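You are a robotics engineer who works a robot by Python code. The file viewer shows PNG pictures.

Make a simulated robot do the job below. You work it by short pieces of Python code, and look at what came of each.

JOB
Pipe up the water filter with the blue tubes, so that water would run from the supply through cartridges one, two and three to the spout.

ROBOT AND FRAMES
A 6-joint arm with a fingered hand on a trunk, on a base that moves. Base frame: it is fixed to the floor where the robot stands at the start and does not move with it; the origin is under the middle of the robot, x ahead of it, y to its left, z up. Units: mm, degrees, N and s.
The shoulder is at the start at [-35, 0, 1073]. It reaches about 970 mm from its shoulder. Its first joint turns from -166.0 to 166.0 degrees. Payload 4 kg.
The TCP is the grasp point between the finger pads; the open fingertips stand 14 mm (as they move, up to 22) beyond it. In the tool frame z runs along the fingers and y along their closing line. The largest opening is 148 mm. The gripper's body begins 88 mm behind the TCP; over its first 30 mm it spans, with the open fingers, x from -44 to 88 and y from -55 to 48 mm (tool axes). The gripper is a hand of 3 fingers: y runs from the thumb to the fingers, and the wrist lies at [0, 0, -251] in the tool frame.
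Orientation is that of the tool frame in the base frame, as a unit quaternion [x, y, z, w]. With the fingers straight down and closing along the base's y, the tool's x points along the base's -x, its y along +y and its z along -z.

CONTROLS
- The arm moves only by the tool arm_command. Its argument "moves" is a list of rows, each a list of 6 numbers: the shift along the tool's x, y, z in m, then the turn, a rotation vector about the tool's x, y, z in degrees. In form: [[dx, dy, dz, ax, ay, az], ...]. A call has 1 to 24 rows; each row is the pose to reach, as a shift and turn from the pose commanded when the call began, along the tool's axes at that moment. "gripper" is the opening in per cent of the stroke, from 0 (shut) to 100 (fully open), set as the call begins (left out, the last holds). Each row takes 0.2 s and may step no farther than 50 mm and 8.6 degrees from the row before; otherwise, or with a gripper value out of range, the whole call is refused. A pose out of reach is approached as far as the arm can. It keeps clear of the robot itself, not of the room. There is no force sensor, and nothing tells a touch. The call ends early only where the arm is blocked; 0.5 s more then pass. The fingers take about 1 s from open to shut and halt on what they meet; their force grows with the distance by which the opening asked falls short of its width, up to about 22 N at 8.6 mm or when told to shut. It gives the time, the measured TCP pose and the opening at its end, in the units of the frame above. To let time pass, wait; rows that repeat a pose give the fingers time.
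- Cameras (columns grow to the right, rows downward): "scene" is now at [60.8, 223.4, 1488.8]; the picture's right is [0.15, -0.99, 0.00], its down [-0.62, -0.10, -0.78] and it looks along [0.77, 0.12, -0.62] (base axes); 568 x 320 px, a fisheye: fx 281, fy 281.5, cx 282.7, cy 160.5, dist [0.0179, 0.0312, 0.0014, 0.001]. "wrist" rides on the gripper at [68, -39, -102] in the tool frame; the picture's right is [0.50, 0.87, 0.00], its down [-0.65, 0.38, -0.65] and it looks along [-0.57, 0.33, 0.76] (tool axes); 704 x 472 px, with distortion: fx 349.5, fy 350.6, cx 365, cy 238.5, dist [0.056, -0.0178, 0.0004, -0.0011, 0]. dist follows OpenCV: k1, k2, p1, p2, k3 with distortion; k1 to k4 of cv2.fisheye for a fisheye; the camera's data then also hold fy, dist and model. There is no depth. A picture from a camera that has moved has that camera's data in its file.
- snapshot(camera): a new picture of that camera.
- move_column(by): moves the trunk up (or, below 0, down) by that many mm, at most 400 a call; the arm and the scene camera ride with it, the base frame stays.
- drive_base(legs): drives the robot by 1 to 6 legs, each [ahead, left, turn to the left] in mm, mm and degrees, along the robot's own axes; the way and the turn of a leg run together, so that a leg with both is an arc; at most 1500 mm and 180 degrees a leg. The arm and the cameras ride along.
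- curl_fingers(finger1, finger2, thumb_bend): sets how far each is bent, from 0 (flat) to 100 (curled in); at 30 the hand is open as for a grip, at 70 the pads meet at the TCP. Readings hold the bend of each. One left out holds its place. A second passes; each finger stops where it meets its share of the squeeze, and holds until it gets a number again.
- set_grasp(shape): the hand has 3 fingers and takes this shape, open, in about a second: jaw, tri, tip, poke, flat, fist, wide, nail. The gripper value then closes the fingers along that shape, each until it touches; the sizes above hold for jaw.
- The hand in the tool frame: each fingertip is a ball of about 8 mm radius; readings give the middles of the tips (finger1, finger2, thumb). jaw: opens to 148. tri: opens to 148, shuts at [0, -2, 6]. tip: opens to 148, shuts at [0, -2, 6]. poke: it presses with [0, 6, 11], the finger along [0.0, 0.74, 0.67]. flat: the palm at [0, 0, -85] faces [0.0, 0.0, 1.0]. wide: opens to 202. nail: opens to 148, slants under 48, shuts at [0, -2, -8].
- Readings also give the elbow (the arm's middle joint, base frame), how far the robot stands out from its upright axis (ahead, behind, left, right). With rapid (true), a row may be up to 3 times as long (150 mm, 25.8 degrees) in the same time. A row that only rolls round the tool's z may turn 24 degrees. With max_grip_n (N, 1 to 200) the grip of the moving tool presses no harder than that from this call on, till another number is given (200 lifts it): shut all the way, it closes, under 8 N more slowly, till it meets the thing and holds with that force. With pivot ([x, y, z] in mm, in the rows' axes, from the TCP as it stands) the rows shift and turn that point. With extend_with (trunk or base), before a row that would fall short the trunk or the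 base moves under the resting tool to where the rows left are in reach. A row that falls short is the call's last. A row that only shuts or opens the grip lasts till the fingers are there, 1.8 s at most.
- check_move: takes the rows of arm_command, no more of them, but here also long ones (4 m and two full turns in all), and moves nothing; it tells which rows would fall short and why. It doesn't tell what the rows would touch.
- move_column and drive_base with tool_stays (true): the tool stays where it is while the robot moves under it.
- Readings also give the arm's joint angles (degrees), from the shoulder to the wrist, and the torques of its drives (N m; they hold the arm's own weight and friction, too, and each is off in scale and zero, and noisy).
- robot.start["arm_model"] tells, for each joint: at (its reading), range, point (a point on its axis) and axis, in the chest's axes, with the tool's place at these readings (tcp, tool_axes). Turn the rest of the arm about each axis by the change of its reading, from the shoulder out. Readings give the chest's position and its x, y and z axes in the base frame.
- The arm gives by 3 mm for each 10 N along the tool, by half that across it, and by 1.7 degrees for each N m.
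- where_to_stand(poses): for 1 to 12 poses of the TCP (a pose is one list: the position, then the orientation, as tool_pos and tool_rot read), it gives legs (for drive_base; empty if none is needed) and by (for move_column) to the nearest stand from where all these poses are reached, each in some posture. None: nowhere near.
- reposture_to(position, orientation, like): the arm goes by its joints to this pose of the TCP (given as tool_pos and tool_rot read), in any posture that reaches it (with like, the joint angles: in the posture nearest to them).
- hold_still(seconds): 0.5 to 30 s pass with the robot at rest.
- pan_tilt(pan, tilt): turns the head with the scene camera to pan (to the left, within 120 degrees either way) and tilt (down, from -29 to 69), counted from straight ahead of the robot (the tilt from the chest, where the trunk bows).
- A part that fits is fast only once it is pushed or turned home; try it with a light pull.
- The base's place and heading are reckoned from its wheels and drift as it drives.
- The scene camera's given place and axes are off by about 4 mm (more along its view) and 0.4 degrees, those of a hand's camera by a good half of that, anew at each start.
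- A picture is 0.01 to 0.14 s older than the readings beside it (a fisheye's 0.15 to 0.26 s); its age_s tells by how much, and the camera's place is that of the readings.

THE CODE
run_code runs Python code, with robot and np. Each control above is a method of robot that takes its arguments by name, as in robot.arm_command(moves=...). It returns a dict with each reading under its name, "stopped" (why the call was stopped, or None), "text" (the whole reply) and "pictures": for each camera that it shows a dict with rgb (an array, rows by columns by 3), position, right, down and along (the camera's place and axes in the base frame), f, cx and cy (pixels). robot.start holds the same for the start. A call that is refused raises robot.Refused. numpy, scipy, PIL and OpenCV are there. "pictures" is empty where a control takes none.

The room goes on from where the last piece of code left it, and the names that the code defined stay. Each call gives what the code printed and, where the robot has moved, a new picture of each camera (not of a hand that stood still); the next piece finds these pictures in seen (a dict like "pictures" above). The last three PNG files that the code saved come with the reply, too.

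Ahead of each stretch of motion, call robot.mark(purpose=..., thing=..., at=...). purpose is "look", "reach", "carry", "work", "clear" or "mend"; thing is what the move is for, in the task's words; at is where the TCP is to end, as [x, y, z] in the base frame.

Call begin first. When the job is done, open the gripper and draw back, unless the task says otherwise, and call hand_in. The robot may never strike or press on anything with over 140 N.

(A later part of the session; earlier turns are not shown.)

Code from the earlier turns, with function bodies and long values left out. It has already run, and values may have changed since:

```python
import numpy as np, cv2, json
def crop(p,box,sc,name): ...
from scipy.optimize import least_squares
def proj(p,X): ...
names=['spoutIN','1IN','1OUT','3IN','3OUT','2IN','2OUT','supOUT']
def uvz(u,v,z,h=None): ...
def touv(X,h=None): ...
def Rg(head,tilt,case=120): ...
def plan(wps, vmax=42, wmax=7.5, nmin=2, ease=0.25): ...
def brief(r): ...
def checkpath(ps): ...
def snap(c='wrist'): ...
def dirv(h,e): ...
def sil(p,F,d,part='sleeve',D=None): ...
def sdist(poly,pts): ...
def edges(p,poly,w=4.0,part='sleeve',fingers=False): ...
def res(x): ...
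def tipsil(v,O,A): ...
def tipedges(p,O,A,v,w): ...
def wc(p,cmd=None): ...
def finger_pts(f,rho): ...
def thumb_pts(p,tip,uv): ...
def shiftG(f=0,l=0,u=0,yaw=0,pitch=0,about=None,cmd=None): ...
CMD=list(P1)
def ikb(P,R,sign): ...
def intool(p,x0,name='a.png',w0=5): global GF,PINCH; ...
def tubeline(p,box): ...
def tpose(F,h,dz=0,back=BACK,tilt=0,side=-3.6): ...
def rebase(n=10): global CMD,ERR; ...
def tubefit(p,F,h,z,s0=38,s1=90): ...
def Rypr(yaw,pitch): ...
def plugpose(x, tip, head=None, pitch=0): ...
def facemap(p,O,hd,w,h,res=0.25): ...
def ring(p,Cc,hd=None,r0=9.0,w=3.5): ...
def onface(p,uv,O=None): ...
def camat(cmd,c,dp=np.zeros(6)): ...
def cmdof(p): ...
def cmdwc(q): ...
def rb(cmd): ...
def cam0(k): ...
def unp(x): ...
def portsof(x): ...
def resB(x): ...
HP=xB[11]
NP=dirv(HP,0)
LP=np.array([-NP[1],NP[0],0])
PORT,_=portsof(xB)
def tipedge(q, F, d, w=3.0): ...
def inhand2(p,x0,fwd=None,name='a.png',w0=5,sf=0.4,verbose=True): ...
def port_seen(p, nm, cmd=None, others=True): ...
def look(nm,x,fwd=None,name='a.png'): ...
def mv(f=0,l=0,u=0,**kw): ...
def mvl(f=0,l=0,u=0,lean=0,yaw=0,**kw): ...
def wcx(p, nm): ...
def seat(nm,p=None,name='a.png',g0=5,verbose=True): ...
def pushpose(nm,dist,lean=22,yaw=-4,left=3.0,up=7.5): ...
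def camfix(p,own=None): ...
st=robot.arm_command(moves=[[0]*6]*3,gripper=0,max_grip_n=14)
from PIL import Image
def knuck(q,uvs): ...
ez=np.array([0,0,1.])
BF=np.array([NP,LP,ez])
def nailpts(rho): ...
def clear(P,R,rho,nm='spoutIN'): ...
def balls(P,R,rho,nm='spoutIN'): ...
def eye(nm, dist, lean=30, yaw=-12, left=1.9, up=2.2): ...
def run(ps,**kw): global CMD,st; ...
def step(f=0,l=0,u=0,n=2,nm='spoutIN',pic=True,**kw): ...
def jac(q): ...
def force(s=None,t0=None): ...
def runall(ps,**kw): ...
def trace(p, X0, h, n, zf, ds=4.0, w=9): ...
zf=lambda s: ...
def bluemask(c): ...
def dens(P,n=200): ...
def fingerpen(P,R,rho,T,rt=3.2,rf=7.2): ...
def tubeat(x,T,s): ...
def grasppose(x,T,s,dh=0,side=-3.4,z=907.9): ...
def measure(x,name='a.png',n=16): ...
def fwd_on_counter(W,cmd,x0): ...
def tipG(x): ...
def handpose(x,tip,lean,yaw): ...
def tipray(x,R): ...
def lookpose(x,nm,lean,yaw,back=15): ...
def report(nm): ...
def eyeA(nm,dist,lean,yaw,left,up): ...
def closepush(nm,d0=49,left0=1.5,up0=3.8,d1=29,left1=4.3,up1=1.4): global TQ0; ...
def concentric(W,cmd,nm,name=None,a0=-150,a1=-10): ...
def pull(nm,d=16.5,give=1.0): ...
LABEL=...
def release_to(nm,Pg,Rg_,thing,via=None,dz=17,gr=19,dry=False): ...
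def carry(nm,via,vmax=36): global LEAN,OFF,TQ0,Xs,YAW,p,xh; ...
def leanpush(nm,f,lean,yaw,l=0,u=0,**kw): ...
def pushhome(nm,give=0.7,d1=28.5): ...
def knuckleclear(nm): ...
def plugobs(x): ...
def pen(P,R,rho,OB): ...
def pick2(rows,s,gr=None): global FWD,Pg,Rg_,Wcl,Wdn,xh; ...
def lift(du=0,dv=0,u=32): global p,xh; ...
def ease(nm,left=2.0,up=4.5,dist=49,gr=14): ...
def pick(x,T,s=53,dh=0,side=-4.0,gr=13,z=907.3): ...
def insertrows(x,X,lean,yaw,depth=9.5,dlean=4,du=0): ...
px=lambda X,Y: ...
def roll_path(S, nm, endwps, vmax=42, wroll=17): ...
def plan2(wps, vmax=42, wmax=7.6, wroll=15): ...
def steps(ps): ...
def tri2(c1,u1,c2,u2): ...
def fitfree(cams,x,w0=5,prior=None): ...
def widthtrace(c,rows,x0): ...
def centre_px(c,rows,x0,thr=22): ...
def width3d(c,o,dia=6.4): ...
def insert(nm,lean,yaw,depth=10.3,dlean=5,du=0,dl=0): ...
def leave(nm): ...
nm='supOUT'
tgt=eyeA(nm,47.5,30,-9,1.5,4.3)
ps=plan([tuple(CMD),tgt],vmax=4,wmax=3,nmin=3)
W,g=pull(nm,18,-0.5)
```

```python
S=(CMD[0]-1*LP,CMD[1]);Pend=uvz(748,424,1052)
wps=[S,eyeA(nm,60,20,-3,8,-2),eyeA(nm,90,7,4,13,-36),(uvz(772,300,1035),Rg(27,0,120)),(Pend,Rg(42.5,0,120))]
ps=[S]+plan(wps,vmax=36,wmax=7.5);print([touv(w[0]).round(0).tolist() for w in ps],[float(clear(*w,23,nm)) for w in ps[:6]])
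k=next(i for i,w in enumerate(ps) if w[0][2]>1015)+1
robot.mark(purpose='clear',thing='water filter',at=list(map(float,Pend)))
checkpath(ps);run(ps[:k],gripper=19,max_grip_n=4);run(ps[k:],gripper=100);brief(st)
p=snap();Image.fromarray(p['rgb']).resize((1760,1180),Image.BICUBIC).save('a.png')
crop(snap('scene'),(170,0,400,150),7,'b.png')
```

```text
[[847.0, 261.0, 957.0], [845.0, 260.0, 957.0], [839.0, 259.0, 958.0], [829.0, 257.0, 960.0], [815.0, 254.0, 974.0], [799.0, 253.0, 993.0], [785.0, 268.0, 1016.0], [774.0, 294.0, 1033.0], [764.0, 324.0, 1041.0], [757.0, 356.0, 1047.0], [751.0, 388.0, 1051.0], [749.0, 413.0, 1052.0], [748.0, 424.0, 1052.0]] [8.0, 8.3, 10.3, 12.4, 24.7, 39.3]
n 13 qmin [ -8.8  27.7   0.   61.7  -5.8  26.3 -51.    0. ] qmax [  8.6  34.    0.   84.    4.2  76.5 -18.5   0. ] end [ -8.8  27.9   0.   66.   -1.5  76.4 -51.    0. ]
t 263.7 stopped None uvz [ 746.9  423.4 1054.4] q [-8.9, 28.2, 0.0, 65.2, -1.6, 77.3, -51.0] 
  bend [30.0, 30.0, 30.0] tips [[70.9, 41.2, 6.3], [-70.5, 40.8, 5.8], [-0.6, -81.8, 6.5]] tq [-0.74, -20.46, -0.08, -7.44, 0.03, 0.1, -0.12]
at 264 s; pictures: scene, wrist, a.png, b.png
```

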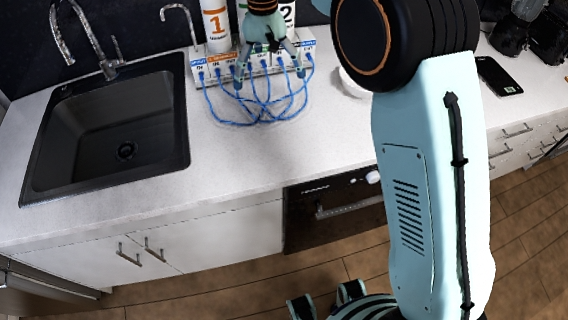

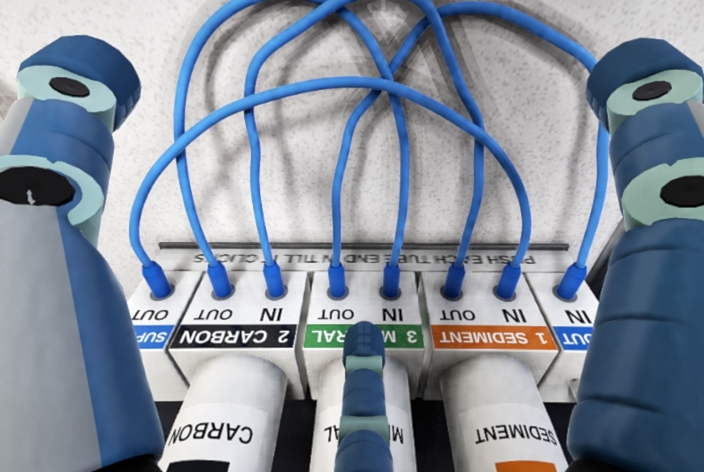

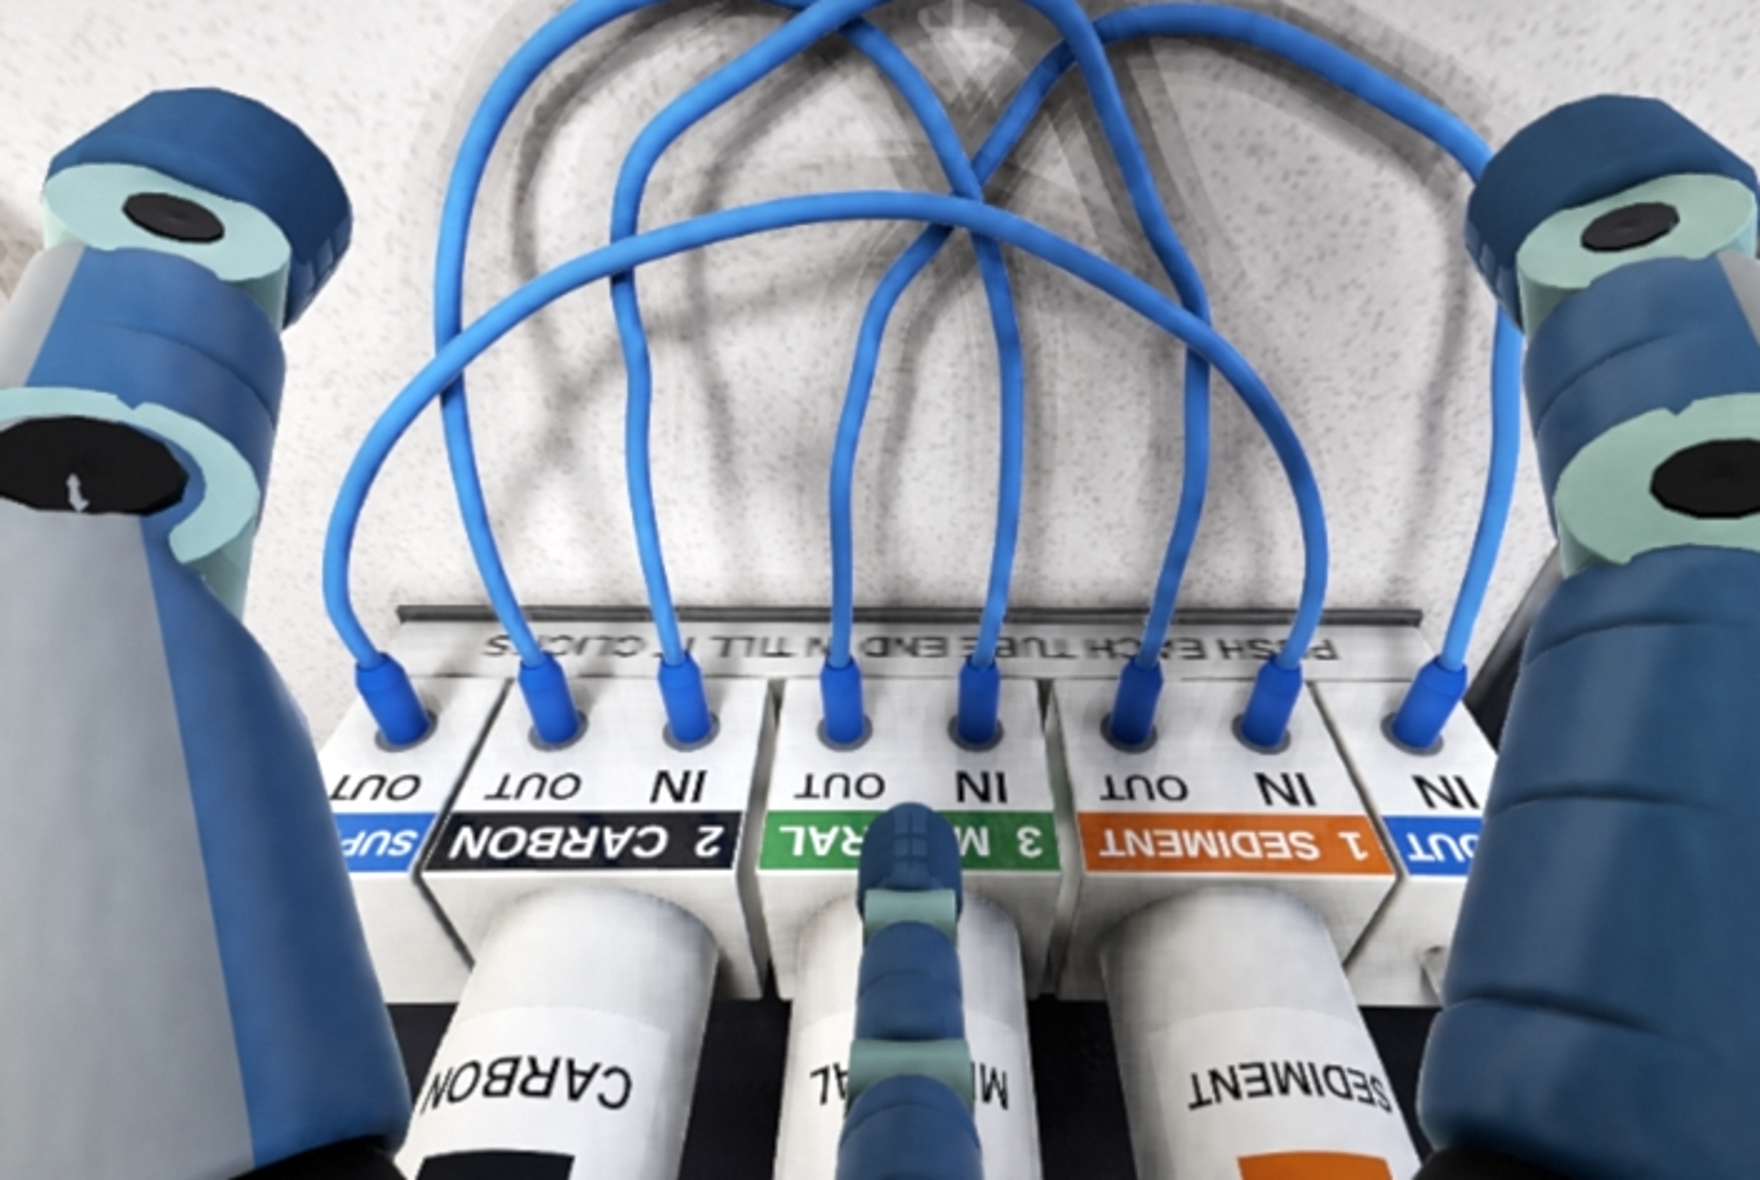

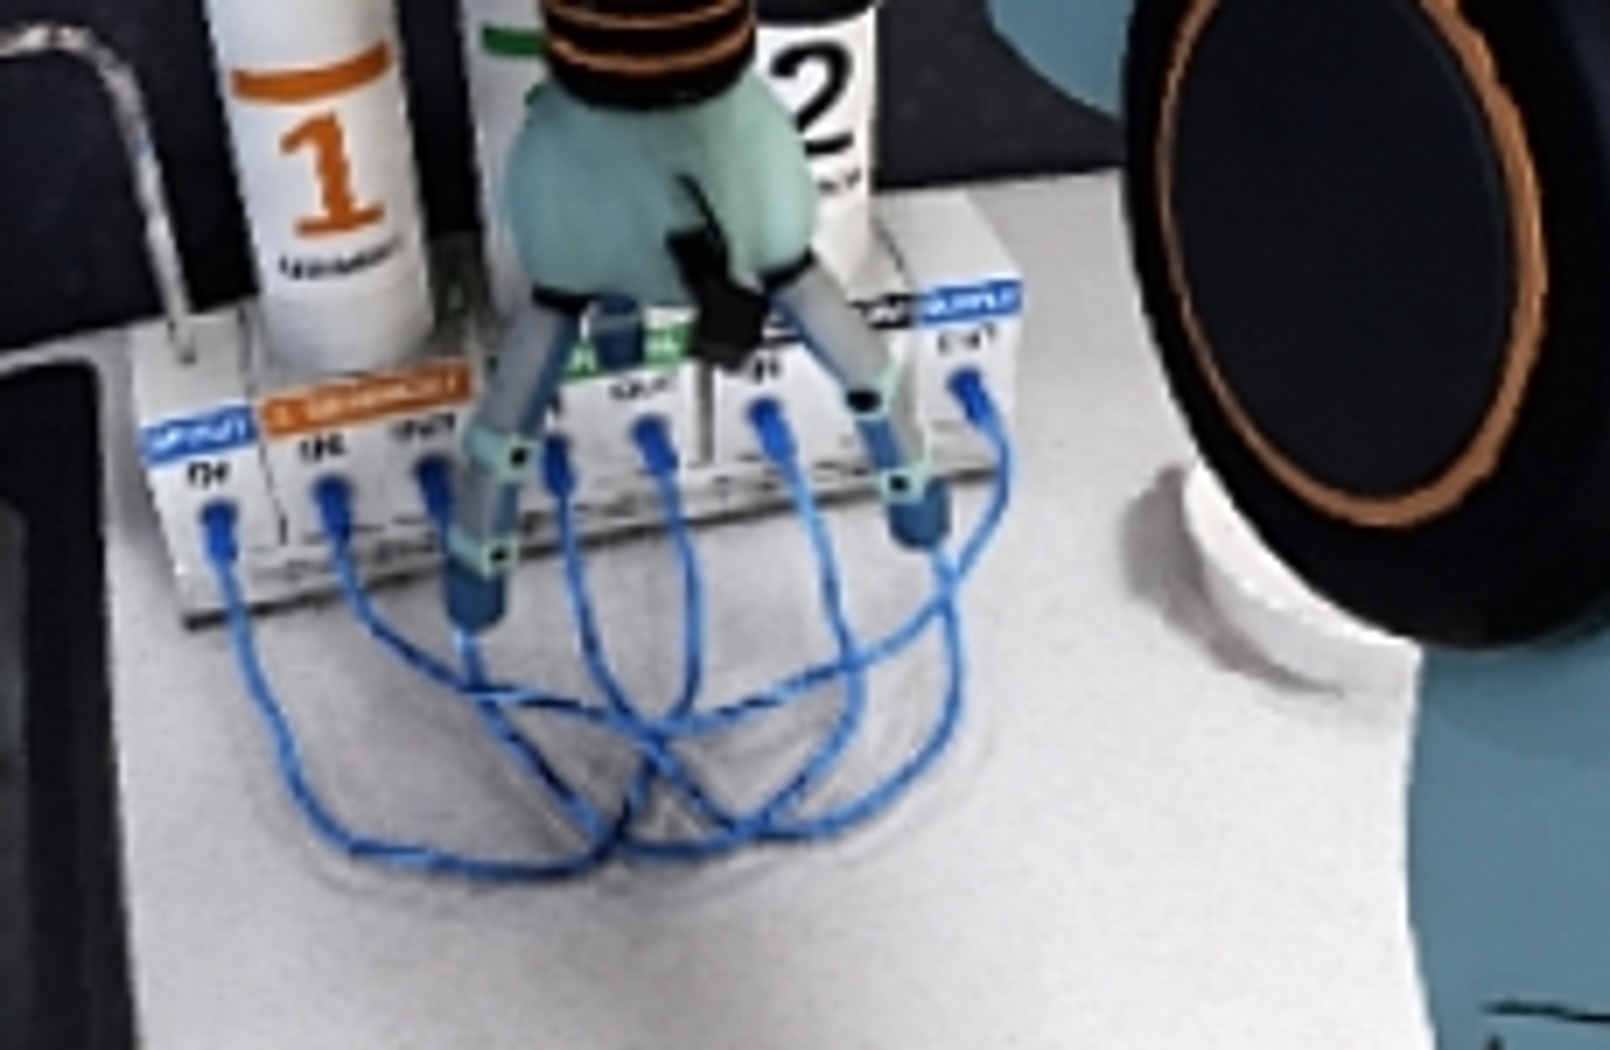

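```python
c_=wc(p);ims=[]
for n in names:
    X,r,k,md=ring(c_,PORT[n]);x=np.array([0,0,2.]);FD=lambda x:(X-x[0]*dirv(HP+x[1],x[2]),dirv(HP+x[1],x[2]))
    for it in range(6):
        e_=edges(c_,sil(c_,*FD(x)),4 if it<3 else 2);o=least_squares(lambda x:sdist(sil(c_,*FD(x)),e_),x,loss='soft_l1',f_scale=.3);x=o.x
    print(n,'ring',round(r,2),k,(BF@(X-PORT[n])).round(1),'gap,yaw,pitch',x.round(1).tolist(),len(e_),np.std(o.fun).round(2))
    u=proj(c_,X);ims.append(np.array(Image.fromarray(p['rgb']).crop((int(u[0]-20),int(u[1]-38),int(u[0]+20),int(u[1]+14))).resize((240,312),Image.BICUBIC)))
Image.fromarray(np.hstack(ims)).save('a.png')
```

```text
spoutIN ring 8.89 57 [ 0.  -1.3 -0.9] gap,yaw,pitch [1.0, 1.9, -2.2] 94 0.19
1IN ring 8.9 57 [-0.  -1.2 -1. ] gap,yaw,pitch [0.5, 1.6, 0.0] 91 0.16
1OUT ring 9.12 26 [-0.  -1.3 -1.1] gap,yaw,pitch [0.8, 0.0, -1.3] 87 0.24
3IN ring 8.91 32 [ 0.  -1.1 -1.2] gap,yaw,pitch [0.8, -0.2, -0.6] 85 0.26
3OUT ring 8.83 55 [-0.  -0.9 -1.2] gap,yaw,pitch [0.8, 0.3, -1.7] 84 0.21
2IN ring 8.91 56 [-0.  -0.7 -1.5] gap,yaw,pitch [0.6, -0.4, 0.1] 88 0.19
2OUT ring 8.9 55 [-0.  -0.5 -1.7] gap,yaw,pitch [0.6, -3.5, -1.9] 88 0.22
supOUT ring 8.85 58 [ 0.  -0.2 -1.7] gap,yaw,pitch [0.4, -4.5, -2.6] 94 0.21
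at 264 s; pictures: a.png
```

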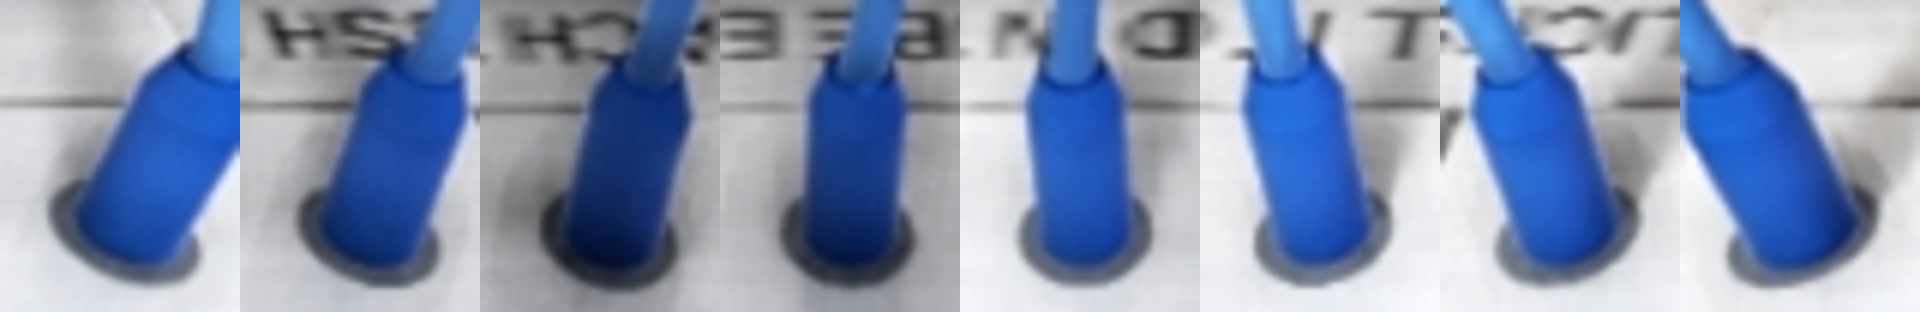

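Request:
hand_in()

```text
Handed in.
```

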